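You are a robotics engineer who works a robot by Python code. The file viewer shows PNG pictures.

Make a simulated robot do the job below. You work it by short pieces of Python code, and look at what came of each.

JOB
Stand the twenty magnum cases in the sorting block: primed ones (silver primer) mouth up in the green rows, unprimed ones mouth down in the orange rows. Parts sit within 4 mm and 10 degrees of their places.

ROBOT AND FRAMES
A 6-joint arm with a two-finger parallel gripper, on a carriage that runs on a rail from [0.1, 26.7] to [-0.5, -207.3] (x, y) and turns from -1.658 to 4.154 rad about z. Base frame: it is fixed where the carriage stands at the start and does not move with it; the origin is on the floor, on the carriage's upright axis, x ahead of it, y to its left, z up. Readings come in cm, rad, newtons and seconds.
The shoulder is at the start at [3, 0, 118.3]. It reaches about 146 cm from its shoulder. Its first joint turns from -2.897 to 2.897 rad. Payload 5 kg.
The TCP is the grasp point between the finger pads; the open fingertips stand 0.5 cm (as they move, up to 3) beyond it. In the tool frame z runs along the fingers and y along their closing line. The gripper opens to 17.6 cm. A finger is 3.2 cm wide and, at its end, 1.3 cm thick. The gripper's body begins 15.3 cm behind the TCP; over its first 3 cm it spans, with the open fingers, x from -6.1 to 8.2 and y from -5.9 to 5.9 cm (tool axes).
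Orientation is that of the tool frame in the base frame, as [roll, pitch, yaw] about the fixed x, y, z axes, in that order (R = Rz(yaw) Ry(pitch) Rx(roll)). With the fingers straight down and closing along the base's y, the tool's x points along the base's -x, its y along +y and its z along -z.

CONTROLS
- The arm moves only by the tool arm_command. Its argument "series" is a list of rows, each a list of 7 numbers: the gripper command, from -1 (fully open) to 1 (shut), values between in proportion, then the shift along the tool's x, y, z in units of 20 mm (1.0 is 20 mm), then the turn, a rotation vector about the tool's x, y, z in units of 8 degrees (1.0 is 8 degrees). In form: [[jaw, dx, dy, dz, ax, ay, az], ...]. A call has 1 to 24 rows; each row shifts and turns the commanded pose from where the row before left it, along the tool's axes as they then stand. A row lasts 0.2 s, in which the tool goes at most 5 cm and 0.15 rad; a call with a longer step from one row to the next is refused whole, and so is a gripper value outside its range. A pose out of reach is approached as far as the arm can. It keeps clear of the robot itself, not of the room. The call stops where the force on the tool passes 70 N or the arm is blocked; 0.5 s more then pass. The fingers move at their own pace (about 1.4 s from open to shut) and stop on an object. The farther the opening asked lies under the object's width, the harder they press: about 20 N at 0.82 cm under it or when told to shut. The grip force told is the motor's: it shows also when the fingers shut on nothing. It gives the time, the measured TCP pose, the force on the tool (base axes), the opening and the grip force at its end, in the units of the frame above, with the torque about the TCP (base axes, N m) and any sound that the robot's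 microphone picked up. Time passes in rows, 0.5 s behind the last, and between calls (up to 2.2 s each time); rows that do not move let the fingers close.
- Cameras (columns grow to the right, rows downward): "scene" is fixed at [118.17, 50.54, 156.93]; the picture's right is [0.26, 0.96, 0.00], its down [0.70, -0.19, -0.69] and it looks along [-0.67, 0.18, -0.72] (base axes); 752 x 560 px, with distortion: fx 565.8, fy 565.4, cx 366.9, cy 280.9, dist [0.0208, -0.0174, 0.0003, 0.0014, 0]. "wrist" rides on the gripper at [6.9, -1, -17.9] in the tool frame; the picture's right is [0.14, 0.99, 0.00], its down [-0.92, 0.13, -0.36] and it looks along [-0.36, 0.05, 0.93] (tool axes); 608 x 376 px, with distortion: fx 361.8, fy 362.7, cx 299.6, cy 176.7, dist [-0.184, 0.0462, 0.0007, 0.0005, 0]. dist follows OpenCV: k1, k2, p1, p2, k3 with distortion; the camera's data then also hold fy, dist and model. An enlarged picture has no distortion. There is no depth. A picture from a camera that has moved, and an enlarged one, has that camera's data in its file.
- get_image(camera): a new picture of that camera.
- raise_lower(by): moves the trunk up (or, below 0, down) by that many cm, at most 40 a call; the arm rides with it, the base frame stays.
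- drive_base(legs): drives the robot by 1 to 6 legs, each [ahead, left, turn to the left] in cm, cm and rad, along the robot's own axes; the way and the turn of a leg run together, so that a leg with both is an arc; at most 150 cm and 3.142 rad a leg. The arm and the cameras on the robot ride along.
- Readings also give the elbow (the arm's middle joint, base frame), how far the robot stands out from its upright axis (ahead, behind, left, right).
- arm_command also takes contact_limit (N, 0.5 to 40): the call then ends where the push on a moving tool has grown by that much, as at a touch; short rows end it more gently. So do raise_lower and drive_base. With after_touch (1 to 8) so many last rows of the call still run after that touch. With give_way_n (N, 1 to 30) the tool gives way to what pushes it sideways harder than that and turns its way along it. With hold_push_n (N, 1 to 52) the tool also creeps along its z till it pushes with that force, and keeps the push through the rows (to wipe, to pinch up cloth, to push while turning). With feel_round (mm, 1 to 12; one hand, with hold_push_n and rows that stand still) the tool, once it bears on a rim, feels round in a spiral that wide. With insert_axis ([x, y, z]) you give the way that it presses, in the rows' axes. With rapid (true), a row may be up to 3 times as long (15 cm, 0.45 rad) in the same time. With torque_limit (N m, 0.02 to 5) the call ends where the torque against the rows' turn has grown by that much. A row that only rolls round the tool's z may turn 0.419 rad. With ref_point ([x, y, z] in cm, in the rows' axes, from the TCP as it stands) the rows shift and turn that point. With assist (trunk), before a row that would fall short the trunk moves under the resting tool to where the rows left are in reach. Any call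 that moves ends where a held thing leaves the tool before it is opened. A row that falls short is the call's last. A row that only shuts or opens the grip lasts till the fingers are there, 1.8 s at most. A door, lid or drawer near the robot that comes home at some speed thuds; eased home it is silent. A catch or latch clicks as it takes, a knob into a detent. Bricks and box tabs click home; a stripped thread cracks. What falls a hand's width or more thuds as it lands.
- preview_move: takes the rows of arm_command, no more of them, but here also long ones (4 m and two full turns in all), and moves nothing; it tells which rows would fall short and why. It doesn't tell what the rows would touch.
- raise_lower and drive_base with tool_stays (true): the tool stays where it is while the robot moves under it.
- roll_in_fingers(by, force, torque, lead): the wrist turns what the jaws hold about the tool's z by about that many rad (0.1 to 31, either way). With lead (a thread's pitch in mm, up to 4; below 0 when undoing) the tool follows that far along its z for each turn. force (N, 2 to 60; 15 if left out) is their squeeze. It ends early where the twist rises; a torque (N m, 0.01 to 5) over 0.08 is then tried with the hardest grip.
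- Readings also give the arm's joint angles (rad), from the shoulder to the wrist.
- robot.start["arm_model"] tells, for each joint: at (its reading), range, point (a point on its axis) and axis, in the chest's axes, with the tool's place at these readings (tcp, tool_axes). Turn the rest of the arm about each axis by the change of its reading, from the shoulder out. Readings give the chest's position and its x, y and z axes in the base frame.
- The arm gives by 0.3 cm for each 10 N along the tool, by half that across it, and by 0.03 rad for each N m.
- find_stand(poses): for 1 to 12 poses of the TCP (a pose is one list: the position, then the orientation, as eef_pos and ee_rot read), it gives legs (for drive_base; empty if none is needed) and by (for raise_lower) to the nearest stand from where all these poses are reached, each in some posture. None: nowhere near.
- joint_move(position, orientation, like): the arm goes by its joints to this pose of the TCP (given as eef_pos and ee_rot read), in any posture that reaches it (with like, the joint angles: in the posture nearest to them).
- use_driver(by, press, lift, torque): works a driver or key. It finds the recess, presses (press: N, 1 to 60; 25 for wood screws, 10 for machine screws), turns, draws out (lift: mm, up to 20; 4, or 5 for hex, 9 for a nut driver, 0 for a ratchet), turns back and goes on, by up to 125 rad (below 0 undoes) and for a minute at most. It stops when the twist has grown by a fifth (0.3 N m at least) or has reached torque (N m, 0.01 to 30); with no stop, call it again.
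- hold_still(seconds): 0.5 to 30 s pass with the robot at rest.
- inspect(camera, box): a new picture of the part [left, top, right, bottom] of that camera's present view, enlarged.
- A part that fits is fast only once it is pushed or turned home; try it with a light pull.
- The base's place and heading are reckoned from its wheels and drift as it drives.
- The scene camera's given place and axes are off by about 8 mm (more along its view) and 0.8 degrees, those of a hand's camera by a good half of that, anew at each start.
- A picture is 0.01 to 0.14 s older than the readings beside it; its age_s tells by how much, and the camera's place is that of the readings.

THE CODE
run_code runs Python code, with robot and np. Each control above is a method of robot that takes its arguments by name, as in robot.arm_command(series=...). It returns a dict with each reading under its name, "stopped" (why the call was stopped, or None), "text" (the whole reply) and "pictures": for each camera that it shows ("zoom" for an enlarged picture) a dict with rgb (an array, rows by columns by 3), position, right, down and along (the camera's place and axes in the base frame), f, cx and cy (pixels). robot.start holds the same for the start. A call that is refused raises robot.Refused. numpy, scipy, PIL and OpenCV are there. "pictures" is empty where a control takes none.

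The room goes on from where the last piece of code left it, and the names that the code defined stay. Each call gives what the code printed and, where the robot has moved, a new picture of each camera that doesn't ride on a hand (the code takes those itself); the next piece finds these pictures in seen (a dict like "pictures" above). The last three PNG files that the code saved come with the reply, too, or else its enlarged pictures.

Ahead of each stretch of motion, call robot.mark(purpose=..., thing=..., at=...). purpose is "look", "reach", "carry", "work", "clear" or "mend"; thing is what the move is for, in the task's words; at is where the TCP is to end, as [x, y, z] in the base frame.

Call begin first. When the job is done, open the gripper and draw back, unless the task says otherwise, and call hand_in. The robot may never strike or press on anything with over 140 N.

Request:
begin()

```text
The code runs in /workdir/runs/start0.
time_s: 0.0
eef_pos: [61.6, 29.0, 110.48]
ee_rot: [-3.141, 0.0, 3.141]
ft_force: [0.4, -0.7, 0.6]
torque: [-0.04, 0.01, 0.03]
finger_gap: 17.61
grasp_force: 0.1
joint angles: [-0.461, 0.421, 0.0, 1.991, 0.0, 0.731, 0.461]
elbow: [30.05, 13.55, 176.18]
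trunk travel left (down, up): [-15.0, 20.0]
robot x, y, heading: [0.16, -0.15, -0.002]
stands out: [68.6, 24.7, 49.7, 230.3]
chest position: [-0.02, 0.04, 118.31]
chest axes: [[1.0, 0.0, 0.0], [0.0, 1.0, 0.0], [0.0, 0.0, 1.0]]
at 0 s; pictures: scene
```

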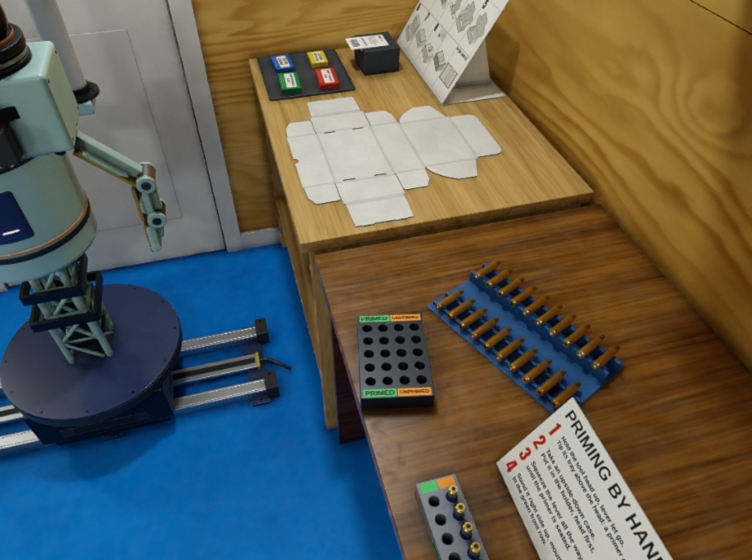

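```python
print(robot.start.keys())
for k,v in robot.start.items():
    if k not in('pictures','text'): print(k,v)
from PIL import Image
r=robot.inspect(camera='scene',box=[340,245,640,425]); 
print(r['text'])
z=r['pictures']['zoom']; print({k:v for k,v in z.items() if k!='rgb'}, z['rgb'].shape)
Image.fromarray(z['rgb']).save('a.png')
r=robot.get_image(camera='wrist'); w=r['pictures']['wrist']; print({k:v for k,v in w.items() if k!='rgb'})
Image.fromarray(w['rgb']).save('b.png')
s=robot.start['pictures']['scene']; print({k:v for k,v in s.items() if k!='rgb'})
```

```text
dict_keys(['stopped', 'text', 'time_s', 'eef_pos', 'ee_rot', 'ft_force', 'torque', 'finger_gap', 'grasp_force', 'joint angles', 'elbow', 'trunk travel left (down, up)', 'robot x, y, heading', 'stands out', 'chest position', 'chest axes', 'pictures', 'arm_model'])
stopped None
time_s 0.0
eef_pos [61.6, 29.0, 110.48]
ee_rot [-3.141, 0.0, 3.141]
ft_force [0.4, -0.7, 0.6]
torque [-0.04, 0.01, 0.03]
finger_gap 17.61
grasp_force 0.1
joint angles [-0.461, 0.421, 0.0, 1.991, 0.0, 0.731, 0.461]
elbow [30.05, 13.55, 176.18]
trunk travel left (down, up) [-15.0, 20.0]
robot x, y, heading [0.16, -0.15, -0.002]
stands out [68.6, 24.7, 49.7, 230.3]
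chest position [-0.02, 0.04, 118.31]
chest axes [[1.0, 0.0, 0.0], [0.0, 1.0, 0.0], [0.0, 0.0, 1.0]]
arm_model {'at': [-0.46147, 0.4201, 0.0, 1.99072, 0.0, 0.73077, 0.46129], 'range': [[-2.86234, 2.86234], [-1.46608, 2.05949], [0.0, 0.0], [0.03491, 2.56563], [-2.86234, 2.86234], [-2.00713, 2.00713], [-3.00197, 3.00197]], 'point': [[3.0, 0.0, -17.8], [3.0, 0.0, 0.0], [10.12, 3.54, 17.79], [30.41, 13.63, 57.47], [42.4, 19.59, 49.27], [61.52, 29.09, 25.45], [61.52, 29.09, 18.45]], 'axis': [[0.0, 0.0, -1.0], [-0.4452, 0.8954, 0.0], [0.0, 0.0, 0.0], [-0.4452, 0.8954, 0.0], [0.5976, 0.2971, -0.7447], [-0.4452, 0.8954, 0.0], [0.0, 0.0, -1.0]], 'slides': [False, False, False, False, False, False, False], 'tcp': [61.52, 29.09, -7.85], 'tool_axes': [[-1.0, -0.0001, 0.0], [-0.0001, 1.0, 0.0], [0.0, 0.0, -1.0]]}
2.52 times; it has an f, cx and cy of its own
{'position': array([118.17,  50.54, 156.93]), 'right': array([0.2642, 0.9645, 0.    ]), 'down': array([ 0.6964, -0.1907, -0.6919]), 'along': array([-0.6673,  0.1828, -0.722 ]), 'f': 1425.8, 'cx': 67.8, 'cy': 144.2, 'age_s': 0.025} (561, 752, 3)
{'position': array([ 54.6 ,  28.16, 128.49]), 'right': array([-1.382e-01,  9.904e-01, -8.000e-04]), 'down': array([0.9236, 0.1292, 0.361 ]), 'along': array([ 0.3576,  0.0492, -0.9325]), 'f': 361.8, 'cx': 299.6, 'cy': 176.7, 'fy': 362.7, 'dist': array([-0.184 ,  0.0462,  0.0007,  0.0005,  0.    ]), 'model': 'radial', 'age_s': 0.039}
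{'position': array([118.17,  50.54, 156.93]), 'right': array([0.2642, 0.9645, 0.    ]), 'down': array([ 0.6964, -0.1907, -0.6919]), 'along': array([-0.6673,  0.1828, -0.722 ]), 'f': 565.8, 'cx': 366.9, 'cy': 280.9, 'fy': 565.4, 'dist': array([ 0.0208, -0.0174,  0.0003,  0.0014,  0.    ]), 'model': 'radial', 'age_s': 0.025}
at 0 s; pictures: a.png, b.png
```

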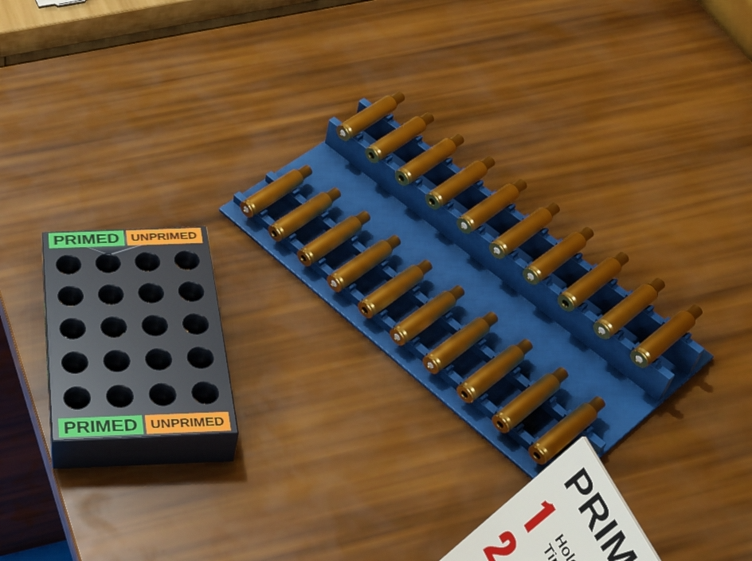

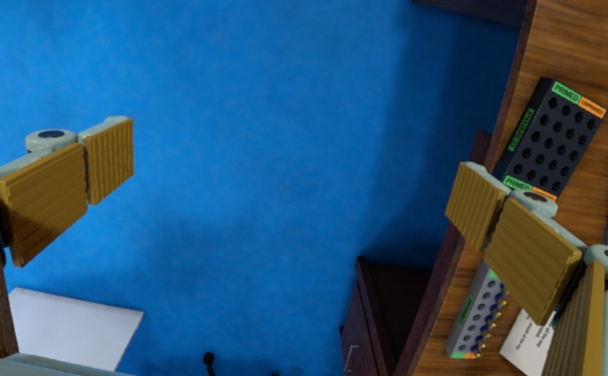

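```python
Z={}
for n,b in dict(a=[425,280,545,370],b=[495,335,615,425],c=[460,250,580,340]).items():
    r=robot.inspect(camera='scene',box=b); z=r['pictures']['zoom']; Z[n]=z
    print({k:v for k,v in z.items() if k!='rgb'}, z['rgb'].shape)
    Image.fromarray(z['rgb']).save(n+'.png')
```

```text
{'position': array([118.17,  50.54, 156.93]), 'right': array([0.2642, 0.9645, 0.    ]), 'down': array([ 0.6964, -0.1907, -0.6919]), 'along': array([-0.6673,  0.1828, -0.722 ]), 'f': 3528.6, 'cx': -358.5, 'cy': 5.5, 'age_s': 0.025} (561, 752, 3)
{'position': array([118.17,  50.54, 156.93]), 'right': array([0.2642, 0.9645, 0.    ]), 'down': array([ 0.6964, -0.1907, -0.6919]), 'along': array([-0.6673,  0.1828, -0.722 ]), 'f': 3531.8, 'cx': -792.5, 'cy': -336.4, 'age_s': 0.025} (561, 752, 3)
{'position': array([118.17,  50.54, 156.93]), 'right': array([0.2642, 0.9645, 0.    ]), 'down': array([ 0.6964, -0.1907, -0.6919]), 'along': array([-0.6673,  0.1828, -0.722 ]), 'f': 3525.4, 'cx': -574.6, 'cy': 192.6, 'age_s': 0.025} (561, 752, 3)
at 0 s; pictures: a.png, b.png, c.png
```

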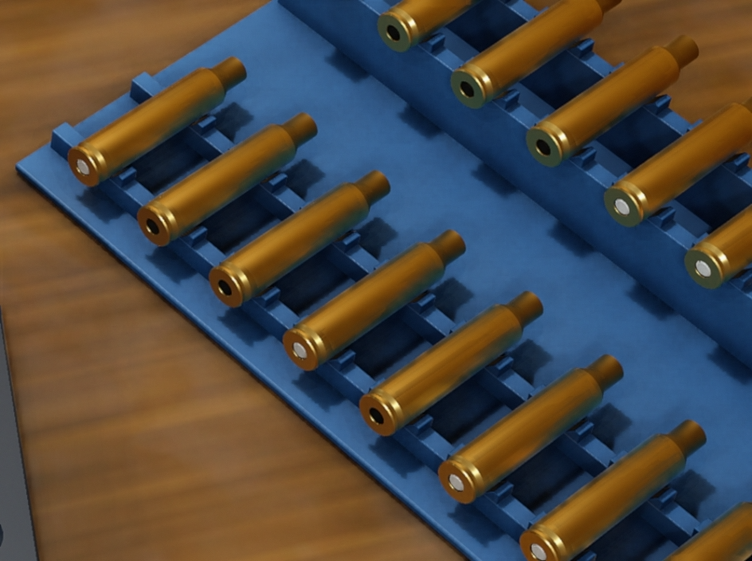

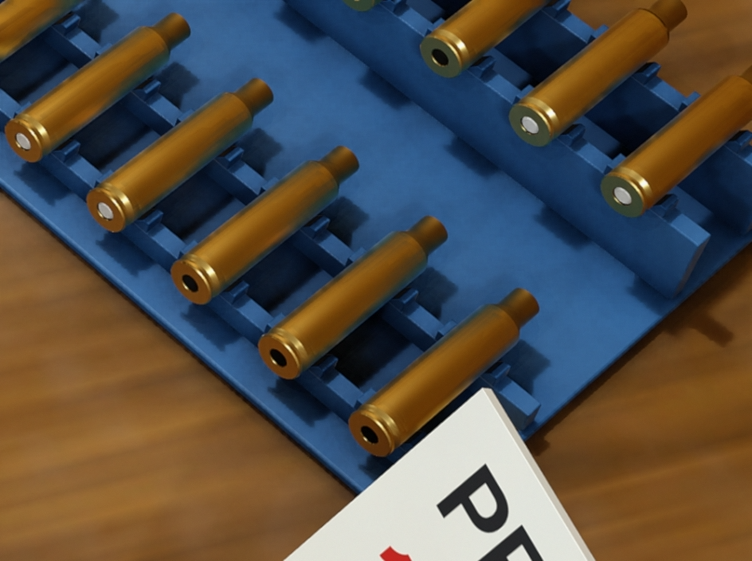

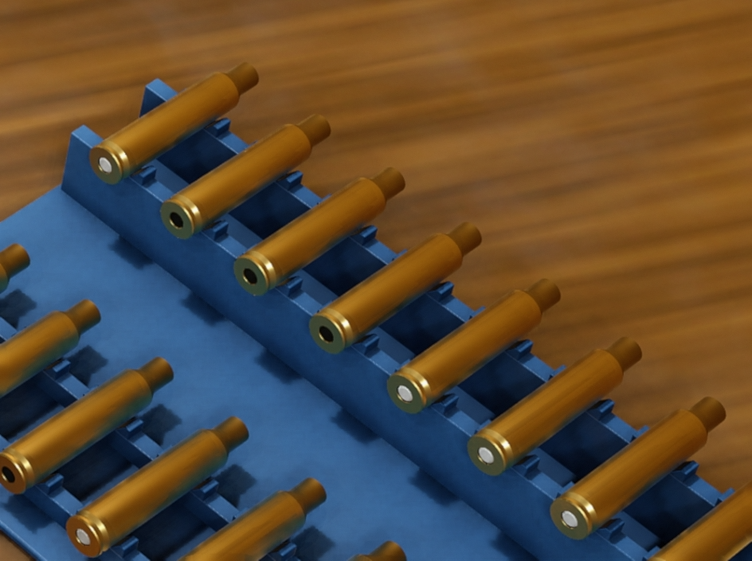

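```python
for n,b in dict(d=[525,305,645,395],e=[335,305,475,415],f=[400,380,690,560]).items():
    r=robot.inspect(camera='scene',box=b); z=r['pictures']['zoom']; Z[n]=z
    print({k:v for k,v in z.items() if k!='rgb'}, z['rgb'].shape)
    Image.fromarray(z['rgb']).save(n+'.png')
```

```text
{'position': array([118.17,  50.54, 156.93]), 'right': array([0.2642, 0.9645, 0.    ]), 'down': array([ 0.6964, -0.1907, -0.6919]), 'along': array([-0.6673,  0.1828, -0.722 ]), 'f': 3531.8, 'cx': -978.1, 'cy': -149.5, 'age_s': 0.025} (561, 752, 3)
{'position': array([118.17,  50.54, 156.93]), 'right': array([0.2642, 0.9645, 0.    ]), 'down': array([ 0.6964, -0.1907, -0.6919]), 'along': array([-0.6673,  0.1828, -0.722 ]), 'f': 2886.0, 'cx': 182.0, 'cy': -122.9, 'age_s': 0.025} (561, 752, 3)
{'position': array([118.17,  50.54, 156.93]), 'right': array([0.2642, 0.9645, 0.    ]), 'down': array([ 0.6964, -0.1907, -0.6919]), 'along': array([-0.6673,  0.1828, -0.722 ]), 'f': 1478.2, 'cx': -85.8, 'cy': -187.7, 'age_s': 0.025} (561, 752, 3)
at 0 s; pictures: d.png, e.png, f.png
```

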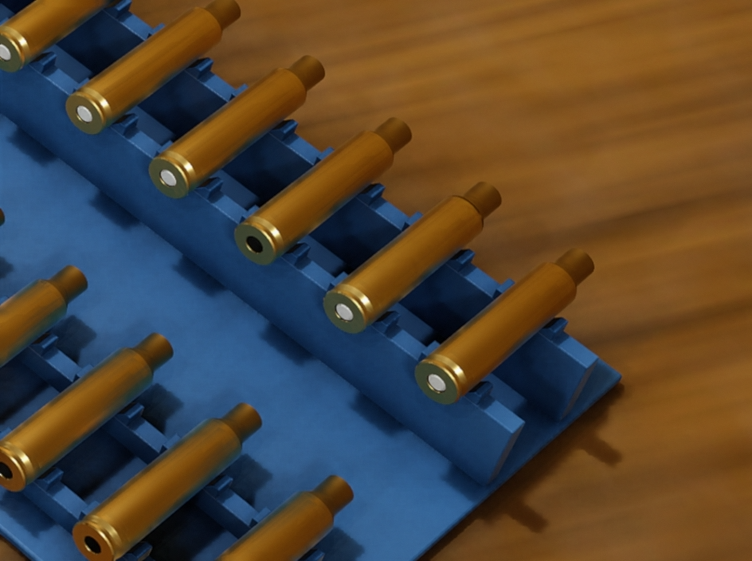

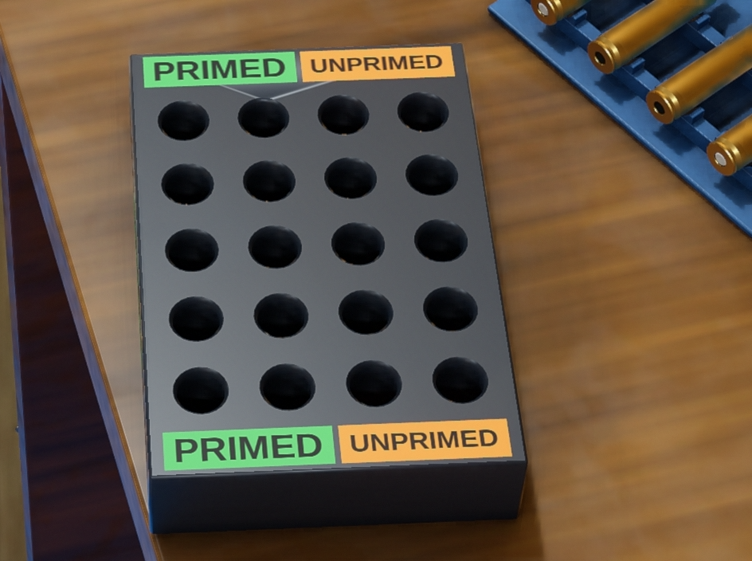

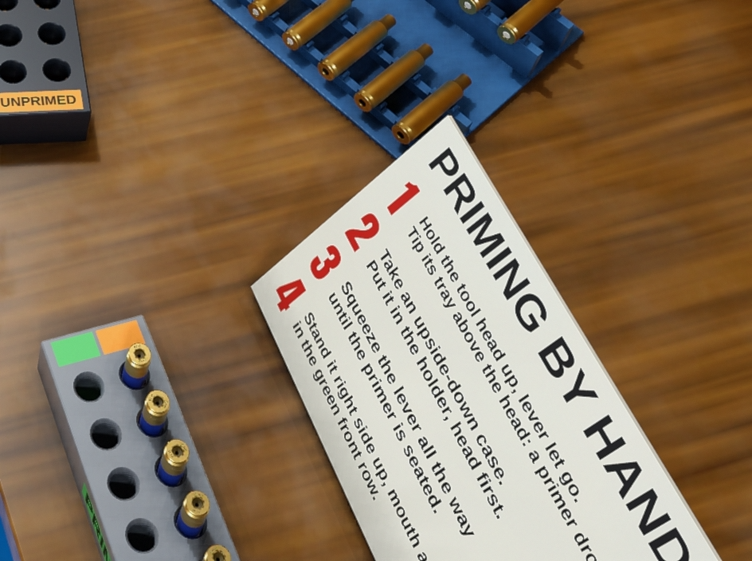

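```python
r=robot.inspect(camera='wrist',box=[470,65,608,215]); z=r['pictures']['zoom']; Z['w1']=z
print({k:v for k,v in z.items() if k!='rgb'}, z['rgb'].shape)
Image.fromarray(z['rgb']).save('a.png')
r=robot.inspect(camera='wrist',box=[430,240,608,376]); z=r['pictures']['zoom']; Z['w2']=z
print({k:v for k,v in z.items() if k!='rgb'}, z['rgb'].shape)
Image.fromarray(z['rgb']).save('b.png')
r=robot.inspect(camera='scene',box=[0,0,330,460]); z=r['pictures']['zoom']
Image.fromarray(z['rgb']).save('c.png')
```

```text
{'position': array([ 54.6 ,  28.16, 128.49]), 'right': array([-1.382e-01,  9.904e-01, -8.000e-04]), 'down': array([0.9236, 0.1292, 0.361 ]), 'along': array([ 0.3576,  0.0492, -0.9325]), 'f': 780.2, 'cx': -225.9, 'cy': 282.9, 'age_s': 0.039} (378, 608, 3)
{'position': array([ 54.6 ,  28.16, 128.49]), 'right': array([-1.382e-01,  9.904e-01, -8.000e-04]), 'down': array([0.9236, 0.1292, 0.361 ]), 'along': array([ 0.3576,  0.0492, -0.9325]), 'f': 785.6, 'cx': -231.7, 'cy': -141.3, 'age_s': 0.039} (378, 608, 3)
at 0 s; pictures: a.png, b.png, c.png
```

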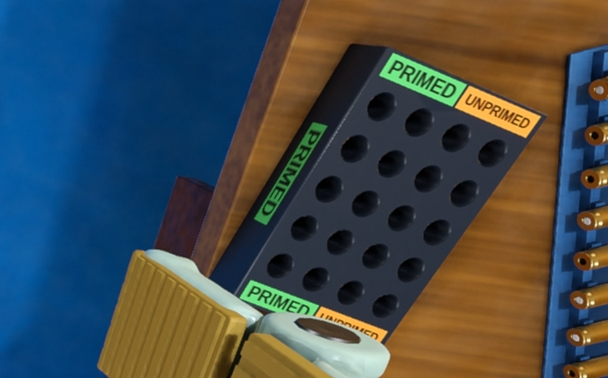

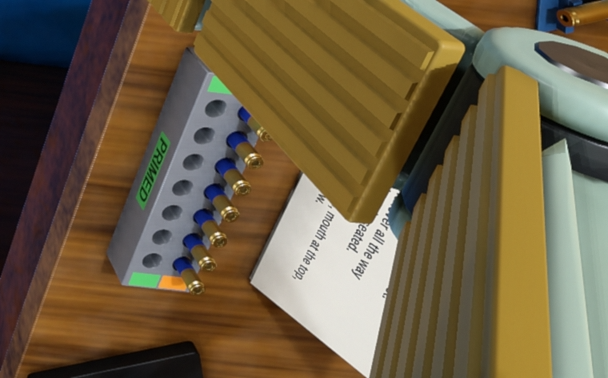

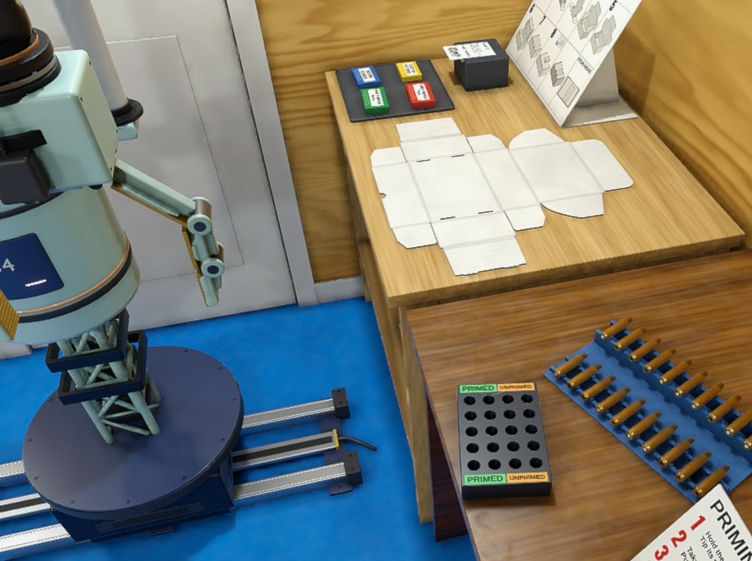

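```python
import cv2
np.set_printoptions(precision=3,suppress=True,linewidth=160)
def ray(p,u,v):
    if 'dist' in p and p.get('dist') is not None:
        K=np.array([[p['f'],0,p['cx']],[0,p.get('fy',p['f']),p['cy']],[0,0,1]])
        x,y=cv2.undistortPointsIter(np.array([[[u,v]]],float),K,np.array(p['dist'],float),None,None,(3,100,1e-9))[0,0]
    else: x,y=(u-p['cx'])/p['f'],(v-p['cy'])/p['f']
    d=np.array(p['along'])+x*np.array(p['right'])+y*np.array(p['down'])
    return np.array(p['position'],float),d/np.linalg.norm(d)
def proj(p,X):
    X=np.atleast_2d(np.array(X,float))-np.array(p['position'])
    c=np.c_[X@p['right'],X@p['down'],X@p['along']]
    if 'dist' in p and p.get('dist') is not None:
        K=np.array([[p['f'],0,p['cx']],[0,p.get('fy',p['f']),p['cy']],[0,0,1]])
        return cv2.projectPoints(c,np.zeros(3),np.zeros(3),K,np.array(p['dist'],float))[0][:,0]
    return np.c_[p['cx']+p['f']*c[:,0]/c[:,2],p['cy']+p['f']*c[:,1]/c[:,2]]
def tri(rays):
    A=np.zeros((3,3));b=np.zeros(3)
    for o,d in rays:
        M=np.eye(3)-np.outer(d,d);A+=M;b+=M@o
    X=np.linalg.solve(A,b)
    return X,[np.linalg.norm(np.cross(X-o,d)) for o,d in rays]
def onz(p,u,v,z):
    o,d=ray(p,u,v);return o+d*(z-o[2])/d[2]
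he=[[(183,120),(263,117.5),(343,114.5),(423,111.5)],[(187.5,183.5),(269,180.5),(350.5,177.5),(432,174.5)],[(191.5,249.5),(275,246.5),(358,243.5),(441,240.5)],[(196,318.5),(281,315),(365.5,312),(450.5,308.5)],[(200.5,390),(287.5,386.5),(374,383),(460.5,379.5)]]
hw=[[(381,106),(419,122),(456,137),(493,153)],[(355,149),(392,164),(428,179),(464,194)],[(329,189),(365,204),(401,218),(437,232)],[(304,228),(340,242),(376,256),(411,270)],[(280,266),(315,279),(350,292),(386,306)]]
for i in range(5):
    for j in range(4):
        print(i,j,*tri([ray(Z['e'],*he[i][j]),ray(Z['w1'],*hw[i][j])]))
La=[(82.5,166.5),(152.5,226),(225,287),(300,350),(376.5,414.5),(456,482),(538.5,551.5)]
Lw=[(597,90),(593,134),(591,178),(586,220),(582,260),(578,299),(574,337)]
for a,b in zip(La,Lw): print(*tri([ray(Z['a'],*a),ray(Z['w1'],*b)]))
print('block corner bottom/top', tri([ray(Z['e'],131,55),ray(Z['w1'],386,46)]), tri([ray(Z['e'],462,43),ray(Z['w1'],547,116)]))
print('rack corner', tri([ray(Z['a'],16,168),ray(Z['w1'],571,53)]))
```

```text
0 0 [56.625 67.44  78.035] [np.float64(0.006168971537577926), np.float64(0.006168971537558068)]
0 1 [57.265 70.192 78.086] [np.float64(0.04185789386608643), np.float64(0.04185789386610156)]
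0 2 [57.856 72.953 78.082] [np.float64(0.060640402951304205), np.float64(0.06064040295131611)]
0 3 [58.512 75.695 78.167] [np.float64(0.08293435107359634), np.float64(0.0829343510736094)]
1 0 [59.465 66.819 78.166] [np.float64(0.0014472584673519196), np.float64(0.0014472584673623447)]
1 1 [60.077 69.565 78.187] [np.float64(0.02304794952256717), np.float64(0.023047949522557346)]
1 2 [60.699 72.304 78.205] [np.float64(0.02926133596908966), np.float64(0.029261335969099356)]
1 3 [61.33  75.047 78.245] [np.float64(0.04465079633239642), np.float64(0.044650796332395465)]
2 0 [62.225 66.189 78.194] [np.float64(0.014173345989542918), np.float64(0.014173345989519155)]
2 1 [62.866 68.929 78.226] [np.float64(0.009856338862836553), np.float64(0.00985633886284631)]
2 2 [63.463 71.681 78.224] [np.float64(0.01440571436225652), np.float64(0.014405714362263638)]
2 3 [64.068 74.44  78.243] [np.float64(0.04753046000359672), np.float64(0.04753046000359056)]
3 0 [65.009 65.563 78.24 ] [np.float64(0.030330828786631337), np.float64(0.03033082878664717)]
3 1 [65.618 68.312 78.265] [np.float64(0.013229495027777411), np.float64(0.013229495027795654)]
3 2 [66.239 71.056 78.309] [np.float64(0.024467919082837172), np.float64(0.02446791908281542)]
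3 3 [66.866 73.8   78.349] [np.float64(0.03321630058862233), np.float64(0.03321630058864919)]
4 0 [67.804 64.925 78.33 ] [np.float64(0.04895735849619532), np.float64(0.04895735849616772)]
4 1 [68.393 67.68  78.298] [np.float64(0.043422771202239814), np.float64(0.04342277120223084)]
4 2 [68.986 70.432 78.295] [np.float64(0.023396705857683005), np.float64(0.02339670585770557)]
4 3 [69.625 73.184 78.404] [np.float64(0.02683053250334358), np.float64(0.026830532503336033)]
[53.797 82.046 76.508] [np.float64(0.07295902366448646), np.float64(0.07295902366451094)]
[56.525 83.267 76.478] [np.float64(0.089676911527106), np.float64(0.08967691152707255)]
[59.345 84.454 76.619] [np.float64(0.13254936221950037), np.float64(0.13254936221950564)]
[62.148 85.629 76.647] [np.float64(0.10526994057555407), np.float64(0.10526994057551266)]
[64.918 86.794 76.698] [np.float64(0.09863642589052957), np.float64(0.09863642589051709)]
[67.721 87.955 76.756] [np.float64(0.09322338316189378), np.float64(0.09322338316188696)]
[70.542 89.102 76.844] [np.float64(0.0761675571302625), np.float64(0.07616755713026432)]
block corner bottom/top (array([53.067, 66.463, 77.762]), [np.float64(0.026991882864986213), np.float64(0.026991882864959578)]) (array([55.795, 78.092, 78.061]), [np.float64(0.08724422429694288), np.float64(0.08724422429692158)])
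rack corner (array([51.811, 80.81 , 74.754]), [np.float64(0.17151237858793578), np.float64(0.17151237858792662)])
at 0 s; pictures: none, as the robot has not moved
```

```python
S0=robot.start['pictures']['scene']
zt=74.5
print('table back edge',onz(S0,600,205,zt),onz(S0,750,368,zt))
print('table front edge',onz(S0,313,257,zt),onz(S0,405,558,zt))
b0=onz(Z['f'],251,288,zt); b1=onz(Z['f'],373,560,zt); b2=onz(Z['w2'],251,280,zt)
print('card bottom',b0,b1,b2)
e=(b2-b0)/np.linalg.norm(b2-b0)
o,d=ray(Z['f'],452,116); t=((b0-o)@e)/(d@e); T0=o+t*d; print('card top corner',T0,np.linalg.norm(T0-b0))
print('top edge other', onz(Z['f'],725,560,T0[2]))
print('grey block',onz(Z['f'],40,342,zt+3),onz(Z['f'],142,316,zt+3))
print('block bottom', onz(Z['e'],150,476,78.3), onz(Z['e'],527,460,78.3))
for z in (74,74.5,75): print(z,onz(Z['e'],152,533,z), onz(Z['e'],520,518,z))
Hc=[(105.5,164),(177,219),(250,275),(326,333),(404,393),(486,454.5),(569.5,518.5)]
for z in (78.5,79,79.5):
    P=np.array([onz(Z['c'],*h,z) for h in Hc]); print(z,P[0],P[-1],np.linalg.norm(P[-1]-P[0])/6)
P=np.array([onz(Z['a'],*h,76.65) for h in La]); print(P[0],P[-1],np.linalg.norm(P[-1]-P[0])/6)
print('mouth',onz(Z['a'],236,69,76.65)-P[0], onz(Z['a'],695,433,76.65)-P[-1])
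```

```text
table back edge [ 32.776 129.593  74.5  ] [ 79.96  130.313  74.5  ]
table front edge [32.269 62.315 74.5  ] [94.056 62.529 74.5  ]
card bottom [84.75  80.312 74.5  ] [100.25   80.199  74.5  ] [110.678  81.247  74.5  ]
card top corner [84.418 89.529 88.799] 17.01571425758282
top edge other [107.357  89.651  88.799]
grey block [85.801 66.636 77.5  ] [85.886 72.638 77.5  ]
block bottom [70.414 62.579 78.3  ] [72.998 74.226 78.3  ]
74 [69.9   62.748 74.   ] [72.549 74.54  74.   ]
74.5 [70.191 62.674 74.5  ] [72.824 74.395 74.5  ]
75 [70.482 62.601 75.   ] [73.099 74.25  75.   ]
78.5 [50.075 91.093 78.5  ] [66.561 98.257 78.5  ] 2.995850489435771
79 [50.51  90.834 79.   ] [66.89  97.953 79.   ] 2.976751608335196
79.5 [50.944 90.576 79.5  ] [67.219 97.649 79.5  ] 2.9576527272346254
[53.983 81.929 76.65 ] [70.492 89.125 76.65 ] 3.001459711269383
mouth [-2.518  5.979  0.   ] [-2.537  6.012  0.   ]
at 0 s; pictures: none, as the robot has not moved
```

```python
from scipy.spatial.transform import Rotation as Ro
from scipy.optimize import least_squares
AM=robot.start['arm_model']
q0=np.array(AM['at']);ax=np.array(AM['axis'],float);pt=np.array(AM['point'],float);rng=np.array(AM['range'])
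def fk_chest(q):
    R=np.array(AM['tool_axes']).T.copy();p=np.array(AM['tcp'],float)
    pts=pt.copy()
    for k in range(6,-1,-1):
        if k==2: continue
        a=ax[k]/np.linalg.norm(ax[k]);Q=Ro.from_rotvec(a*(q[k]-q0[k])).as_matrix()
        p=pt[k]+Q@(p-pt[k]);R=Q@R
        for m in range(k+1,7): pts[m]=pt[k]+Q@(pts[m]-pt[k])
    return p,R,pts
def fk(q,cp,h):
    p,R,pts=fk_chest(q);H=Ro.from_euler('z',h).as_matrix()
    return cp+H@p,H@R,cp+pts@H.T
idx=[0,1,3,4,5,6]
def ik(p,R,cp,h,qs):
    def f(x):
        q=np.zeros(7);q[idx]=x;pp,RR,_=fk(q,cp,h)
        return np.r_[pp-p,30*Ro.from_matrix(RR@R.T).as_rotvec()]
    s=least_squares(f,np.clip(np.array(qs)[idx],rng[idx,0]+1e-3,rng[idx,1]-1e-3),bounds=(rng[idx,0],rng[idx,1]))
    q=np.zeros(7);q[idx]=s.x;return q,np.linalg.norm(s.fun)
def toolR(az,lean):
    # az: azimuth of tool x when upright; lean>0: hand leans toward az (camera below)
    a=np.radians(az);l=np.radians(lean);u=np.array([np.cos(a),np.sin(a),0]);w=np.array([0,0,1.])
    z=-np.sin(l)*u-np.cos(l)*w;x=np.cos(l)*u-np.sin(l)*w
    return np.c_[x,np.cross(z,x),z]
ur=np.array([np.cos(np.radians(113.3)),np.sin(np.radians(113.3)),0]);vr=np.array([ur[1],-ur[0],0])
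Lh=np.array([53.98,81.93,76.65])+np.outer(np.arange(10),3*vr);Hh=np.array([50.07,91.09,78.5])+np.outer(np.arange(10),3*vr)
cp=np.array([0.1,26.2,118.3]);h=0.9
for nm,P in (('L0',Lh[0]),('L6',Lh[6]),('H0',Hh[0]),('H4',Hh[4]),('H6',Hh[6]),('H8',Hh[8]),('H9',Hh[9])):
    for lean in (15,20,25,30,35,45):
        R=toolR(113.3,lean);C1=P+5.4*ur-[0,0,.7];tcp=C1-1.6*R[:,0]-3*R[:,2]
        q,e=ik(tcp,R,cp,h,[0,1,0,1,0,1,0]);W=tcp-33.3*R[:,2]
        print(nm,lean,'err %.2f'%e,q,'wrist',W,'d %.1f'%np.linalg.norm(W-fk(q,cp,h)[2][1]))
for nm,P,az,lean in (('g',[57,70,82],122.3,-45),('g',[68,65,82],122.3,-60),('g',[68,65,82],122.3,-75),('g',[57,68,82],122.3,-75),('o',[58,75,82],122.3,45),('o',[69,71,82],122.3,60),('L9',Lh[9],113.3,-30),('L1',Lh[1],113.3,-45)):
    R=toolR(az,lean);tcp=np.array(P)-3*R[:,2];q,e=ik(tcp,R,cp,h,[0,1,0,1,0,1,0]);print(nm,lean,'err %.2f'%e,q,tcp-33.3*R[:,2])
```

```text
L0 15 err 0.00 [-0.051  0.962  0.     1.726 -0.387  0.627  2.449] wrist [ 48.739  94.099 111.427] d 80.8
L0 20 err 0.00 [-0.083  0.986  0.     1.681 -0.449  0.722  2.523] wrist [ 47.528  96.912 110.608] d 82.5
L0 25 err 0.00 [-0.113  1.014  0.     1.633 -0.496  0.818  2.578] wrist [ 46.35   99.648 109.525] d 84.3
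L0 30 err 0.00 [-0.14   1.046  0.     1.583 -0.533  0.916  2.619] wrist [ 45.213 102.287 108.187] d 86.1
L0 35 err 0.00 [-0.166  1.081  0.     1.53  -0.563  1.014  2.651] wrist [ 44.127 104.809 106.603] d 87.9
L0 45 err 0.00 [-0.21   1.16   0.     1.417 -0.615  1.21   2.691] wrist [ 42.139 109.425 102.749] d 91.6
L6 15 err 0.00 [ 0.046  1.125  0.     1.251 -0.302  0.903  2.222] wrist [ 65.271 101.219 111.427] d 96.6
L6 20 err 0.00 [ 0.018  1.153  0.     1.2   -0.373  0.987  2.285] wrist [ 64.06  104.031 110.608] d 98.0
L6 25 err 0.00 [-0.009  1.185  0.     1.143 -0.434  1.076  2.333] wrist [ 62.882 106.768 109.525] d 99.5
L6 30 err 0.00 [-0.034  1.222  0.     1.082 -0.489  1.168  2.369] wrist [ 61.745 109.407 108.187] d 101.1
L6 35 err 0.00 [-0.058  1.263  0.     1.014 -0.539  1.263  2.393] wrist [ 60.659 111.928 106.603] d 102.6
L6 45 err 0.00 [-0.098  1.359  0.     0.859 -0.632  1.459  2.413] wrist [ 58.671 116.545 102.749] d 105.8
H0 15 err 0.00 [-0.15   0.988  0.     1.577 -0.306  0.759  2.456] wrist [ 44.829 103.259 113.277] d 86.3
H0 20 err 0.00 [-0.178  1.017  0.     1.521 -0.362  0.859  2.515] wrist [ 43.618 106.072 112.458] d 88.2
H0 25 err 0.00 [-0.204  1.049  0.     1.463 -0.407  0.961  2.559] wrist [ 42.44  108.808 111.375] d 90.2
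H0 30 err 0.00 [-0.228  1.085  0.     1.402 -0.444  1.063  2.591] wrist [ 41.303 111.447 110.037] d 92.1
H0 35 err 0.00 [-0.25   1.125  0.     1.338 -0.477  1.166  2.615] wrist [ 40.217 113.969 108.453] d 94.1
H0 45 err 0.00 [-0.288  1.214  0.     1.2   -0.538  1.372  2.639] wrist [ 38.229 118.585 104.599] d 98.0
H4 15 err 0.00 [-0.075  1.099  0.     1.268 -0.275  0.935  2.321] wrist [ 55.851 108.006 113.277] d 96.1
H4 20 err 0.00 [-0.101  1.131  0.     1.207 -0.337  1.031  2.373] wrist [ 54.639 110.818 112.458] d 97.9
H4 25 err 0.00 [-0.126  1.168  0.     1.14  -0.39   1.13   2.411] wrist [ 53.461 113.554 111.375] d 99.6
H4 30 err 0.00 [-0.149  1.209  0.     1.067 -0.438  1.231  2.439] wrist [ 52.324 116.193 110.037] d 101.4
H4 35 err 0.00 [-0.171  1.255  0.     0.988 -0.483  1.335  2.455] wrist [ 51.238 118.715 108.453] d 103.2
H4 45 err 0.00 [-0.208  1.363  0.     0.805 -0.571  1.551  2.457] wrist [ 49.25  123.332 104.599] d 106.8
H6 15 err 0.00 [-0.043  1.174  0.     1.075 -0.26   1.044  2.255] wrist [ 61.361 110.379 113.277] d 101.2
H6 20 err 0.00 [-0.069  1.21   0.     1.004 -0.324  1.141  2.3  ] wrist [ 60.15  113.191 112.458] d 102.9
H6 25 err 0.00 [-0.093  1.251  0.     0.925 -0.381  1.242  2.332] wrist [ 58.972 115.928 111.375] d 104.6
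H6 30 err 0.00 [-0.115  1.299  0.     0.835 -0.434  1.348  2.351] wrist [ 57.835 118.567 110.037] d 106.3
H6 35 err 0.00 [-0.136  1.356  0.     0.732 -0.485  1.46   2.356] wrist [ 56.749 121.088 108.453] d 108.0
H6 45 err 0.00 [-0.173  1.515  0.     0.427 -0.597  1.723  2.307] wrist [ 54.761 125.705 104.599] d 111.4
H8 15 err 0.00 [-0.014  1.273  0.     0.826 -0.247  1.183  2.188] wrist [ 66.872 112.752 113.277] d 106.4
H8 20 err 0.00 [-0.039  1.318  0.     0.731 -0.312  1.288  2.22 ] wrist [ 65.661 115.565 112.458] d 108.0
H8 25 err 0.00 [-0.062  1.376  0.     0.615 -0.373  1.404  2.236] wrist [ 64.482 118.301 111.375] d 109.6
H8 30 err 0.00 [-0.084  1.455  0.     0.452 -0.432  1.542  2.229] wrist [ 63.346 120.94  110.037] d 111.2
H8 35 err 0.35 [-0.105  1.588  0.     0.165 -0.502  1.732  2.172] wrist [ 62.26  123.462 108.453] d 112.9
H8 45 err 2.61 [-0.144  1.615  0.     0.165 -0.634  1.776  2.188] wrist [ 60.271 128.078 104.599] d 116.2
H9 15 err 0.00 [-0.001  1.341  0.     0.657 -0.24   1.278  2.15 ] wrist [ 69.627 113.939 113.277] d 109.1
H9 20 err 0.00 [-0.025  1.403  0.     0.525 -0.306  1.4    2.17 ] wrist [ 68.416 116.751 112.458] d 110.6
H9 25 err 0.00 [-0.048  1.511  0.     0.288 -0.371  1.578  2.154] wrist [ 67.238 119.487 111.375] d 112.2
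H9 30 err 0.94 [-0.071  1.573  0.     0.165 -0.441  1.668  2.145] wrist [ 66.101 122.127 110.037] d 113.7
H9 35 err 2.03 [-0.092  1.584  0.     0.165 -0.509  1.688  2.158] wrist [ 65.015 124.648 108.453] d 115.4
H9 45 err 4.25 [-0.131  1.611  0.     0.165 -0.643  1.731  2.174] wrist [ 63.027 129.265 104.599] d 118.6
g -45 err 0.00 [0.62  0.955 0.    1.939 1.077 0.881 0.311] [ 70.716  48.304 107.668]
g -60 err 0.00 [0.781 1.135 0.    1.602 0.967 1.252 0.383] [ 84.798  38.428 100.15 ]
g -75 err 0.00 [0.82  1.268 0.    1.492 1.03  1.498 0.337] [86.736 35.362 91.395]
g -75 err 0.00 [0.768 1.209 0.    1.769 1.105 1.38  0.151] [75.736 38.362 91.395]
o 45 err 0.00 [-0.115  1.01   0.     1.723 -0.846  1.016  2.708] [ 44.284  96.696 107.668]
o 60 err 0.00 [-0.042  1.15   0.     1.548 -1.012  1.251  2.708] [ 52.202  97.572 100.15 ]
L9 -30 err 0.00 [0.386 1.164 0.    1.239 0.741 0.828 1.14 ] [ 85.957  75.94  108.087]
L1 -45 err 0.00 [0.455 1.036 0.    1.905 1.411 0.798 0.281] [ 66.888  59.542 102.318]
at 0 s; pictures: none, as the robot has not moved
```

```python
robot.mark(purpose='reach',thing='magnum cases',at=[48,74.5,110.5])
r=robot.drive_base(legs=[[0,26.5,0],[0,0,0.35]]);print(r['text'])
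LOG=[]
def snap(name=None):
    r=robot.get_image(camera='wrist');p=r['pictures']['wrist'];LOG.append(p)
    if name: Image.fromarray(p['rgb']).resize((1216,752),Image.BICUBIC).save(name)
    return p
W1=snap('a.png');print({k:v for k,v in W1.items() if k!='rgb'})
R1=r
```

```text
time_s: 3.2
eef_pos: [47.61, 74.92, 110.46]
ee_rot: [-3.138, 0.003, -2.784]
ft_force: [-0.3, 0.3, -1.1]
torque: [0.02, -0.01, 0.01]
finger_gap: 17.61
grasp_force: 0.1
joint angles: [-0.463, 0.421, 0.0, 1.99, -0.005, 0.731, 0.466]
elbow: [23.68, 49.52, 175.83]
trunk travel left (down, up): [-15.0, 20.0]
robot x, y, heading: [-0.22, 26.28, 0.356]
stands out: [68.6, 102.3, 41.1, 245.2]
chest position: [-0.05, 26.36, 118.36]
chest axes: [[0.9377, 0.3473, 0.0001], [-0.3473, 0.9377, 0.0], [0.0, 0.0, 1.0]]
{'position': array([ 41.52,  71.68, 128.4 ]), 'right': array([-0.474,  0.881, -0.003]), 'down': array([0.82 , 0.443, 0.363]), 'along': array([ 0.321,  0.17 , -0.932]), 'f': 361.8, 'cx': 299.6, 'cy': 176.7, 'fy': 362.7, 'dist': array([-0.184,  0.046,  0.001,  0.001,  0.   ]), 'model': 'radial', 'age_s': 0.047}
at 3 s; pictures: scene, a.png
```

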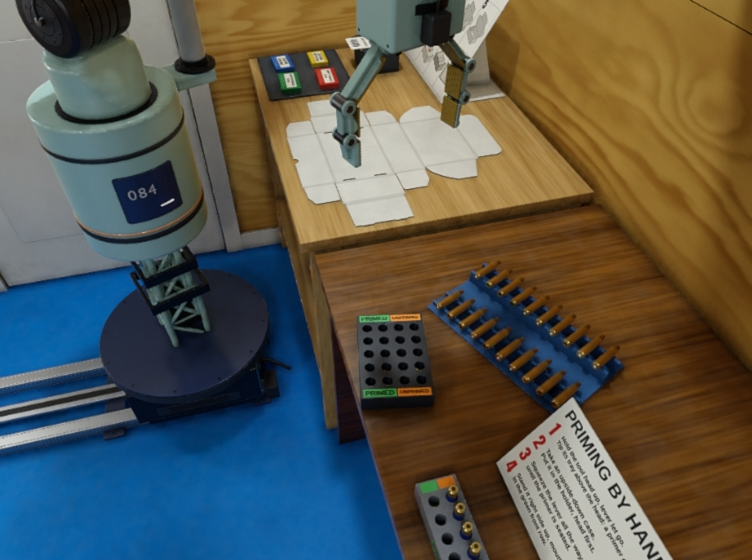

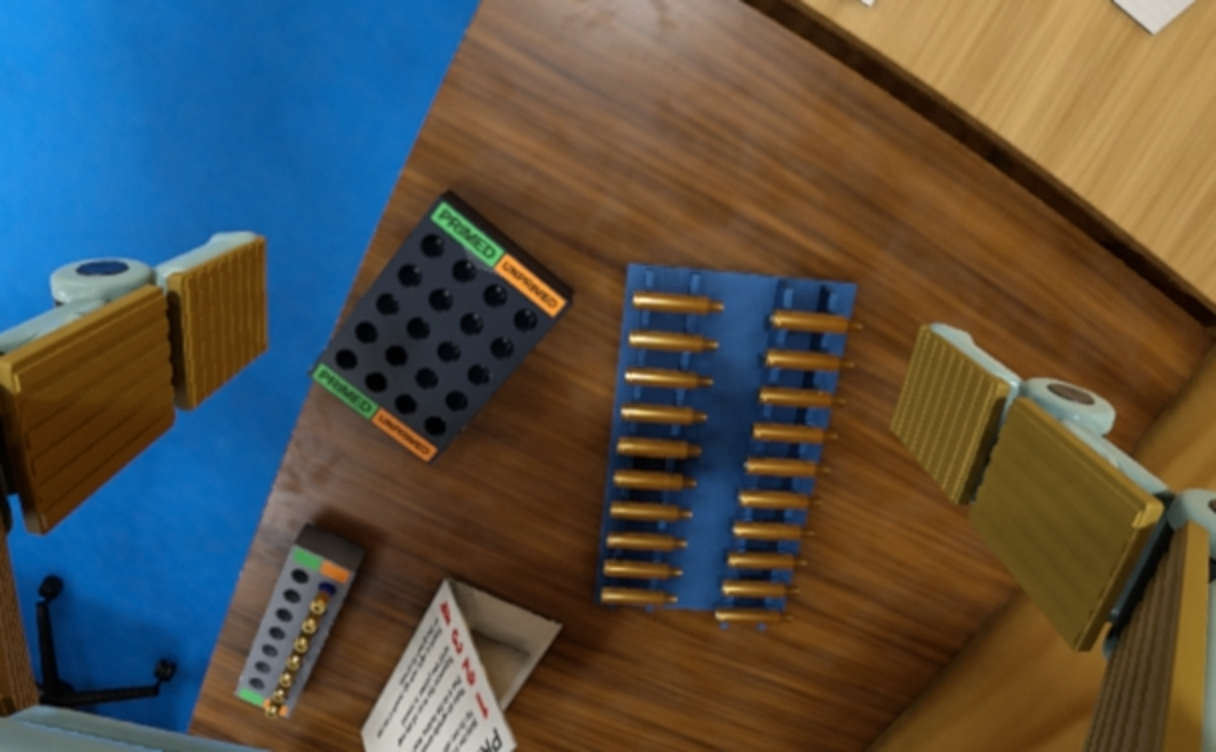

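```python
def zoom(cam,box,key=None,name=None):
    z=robot.inspect(camera=cam,box=box)['pictures']['zoom']
    if key: Z[key]=z
    if name:
        im=Image.fromarray(z['rgb'])
        if cam=='wrist': im=im.resize((im.width*2,im.height*2),Image.BICUBIC)
        im.save(name)
    return z
zoom('wrist',[140,90,300,235],'w1b','a.png')
zoom('wrist',[290,125,440,215],'w1r','b.png')
zoom('scene',[315,0,495,175],'g1','c.png')
for k in ('w1b','w1r','g1'): print({a:v for a,v in Z[k].items() if a!='rgb'})
print(repr(W1['right']),repr(W1['position']))
```

```text
{'position': array([ 41.52,  71.68, 128.4 ]), 'right': array([-0.474,  0.881, -0.003]), 'down': array([0.82 , 0.443, 0.363]), 'along': array([ 0.321,  0.17 , -0.932]), 'f': 901.1, 'cx': 512.4, 'cy': 226.5, 'age_s': 0.047}
{'position': array([ 41.52,  71.68, 128.4 ]), 'right': array([-0.474,  0.881, -0.003]), 'down': array([0.82 , 0.443, 0.363]), 'along': array([ 0.321,  0.17 , -0.932]), 'f': 1422.3, 'cx': 37.9, 'cy': 216.1, 'age_s': 0.047}
{'position': array([118.17,  50.54, 156.93]), 'right': array([0.264, 0.965, 0.   ]), 'down': array([ 0.696, -0.191, -0.692]), 'along': array([-0.667,  0.183, -0.722]), 'f': 1819.5, 'cx': 253.9, 'cy': 900.6, 'age_s': 0.034}
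array([-0.474,  0.881, -0.003]) array([ 41.52,  71.68, 128.4 ])
at 3 s; pictures: a.png, b.png, c.png
```

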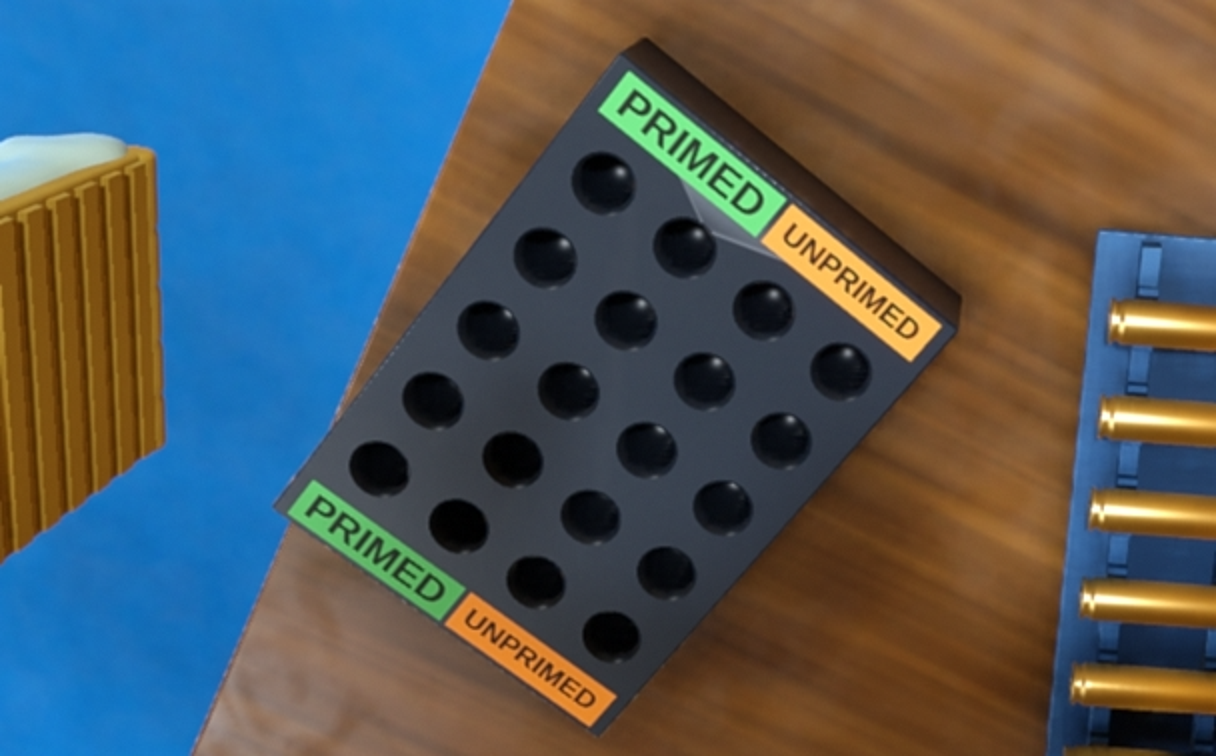

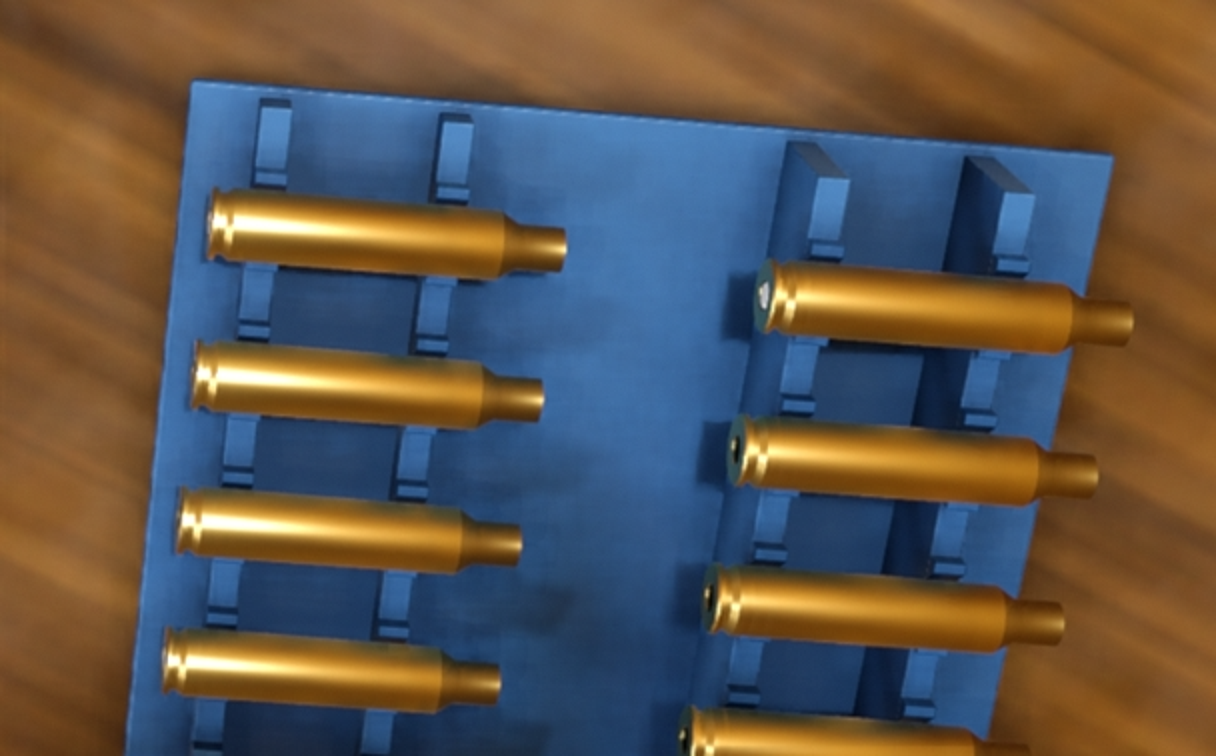

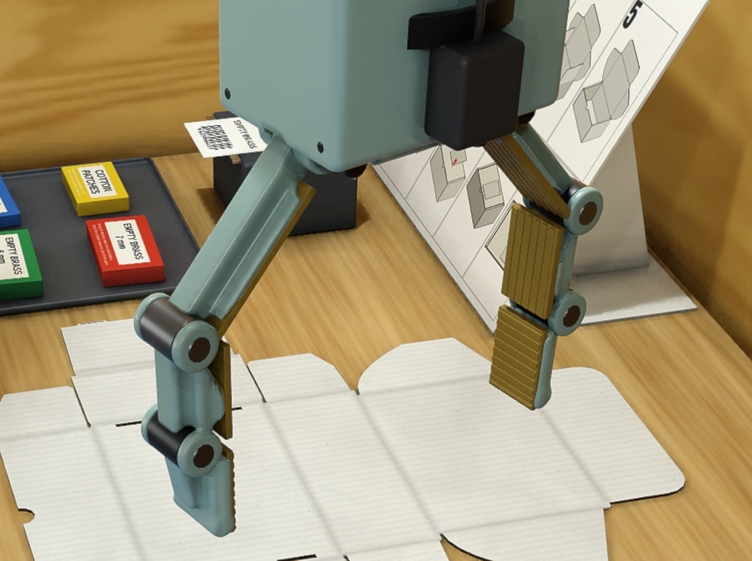

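```python
zoom('wrist',[10,105,160,215],'w1fl','a.png')
zoom('wrist',[430,155,580,265],'w1fr','b.png')
zoom('wrist',[280,215,440,320],'w1r2','c.png')
```

```text
at 3 s; pictures: a.png, b.png, c.png
```

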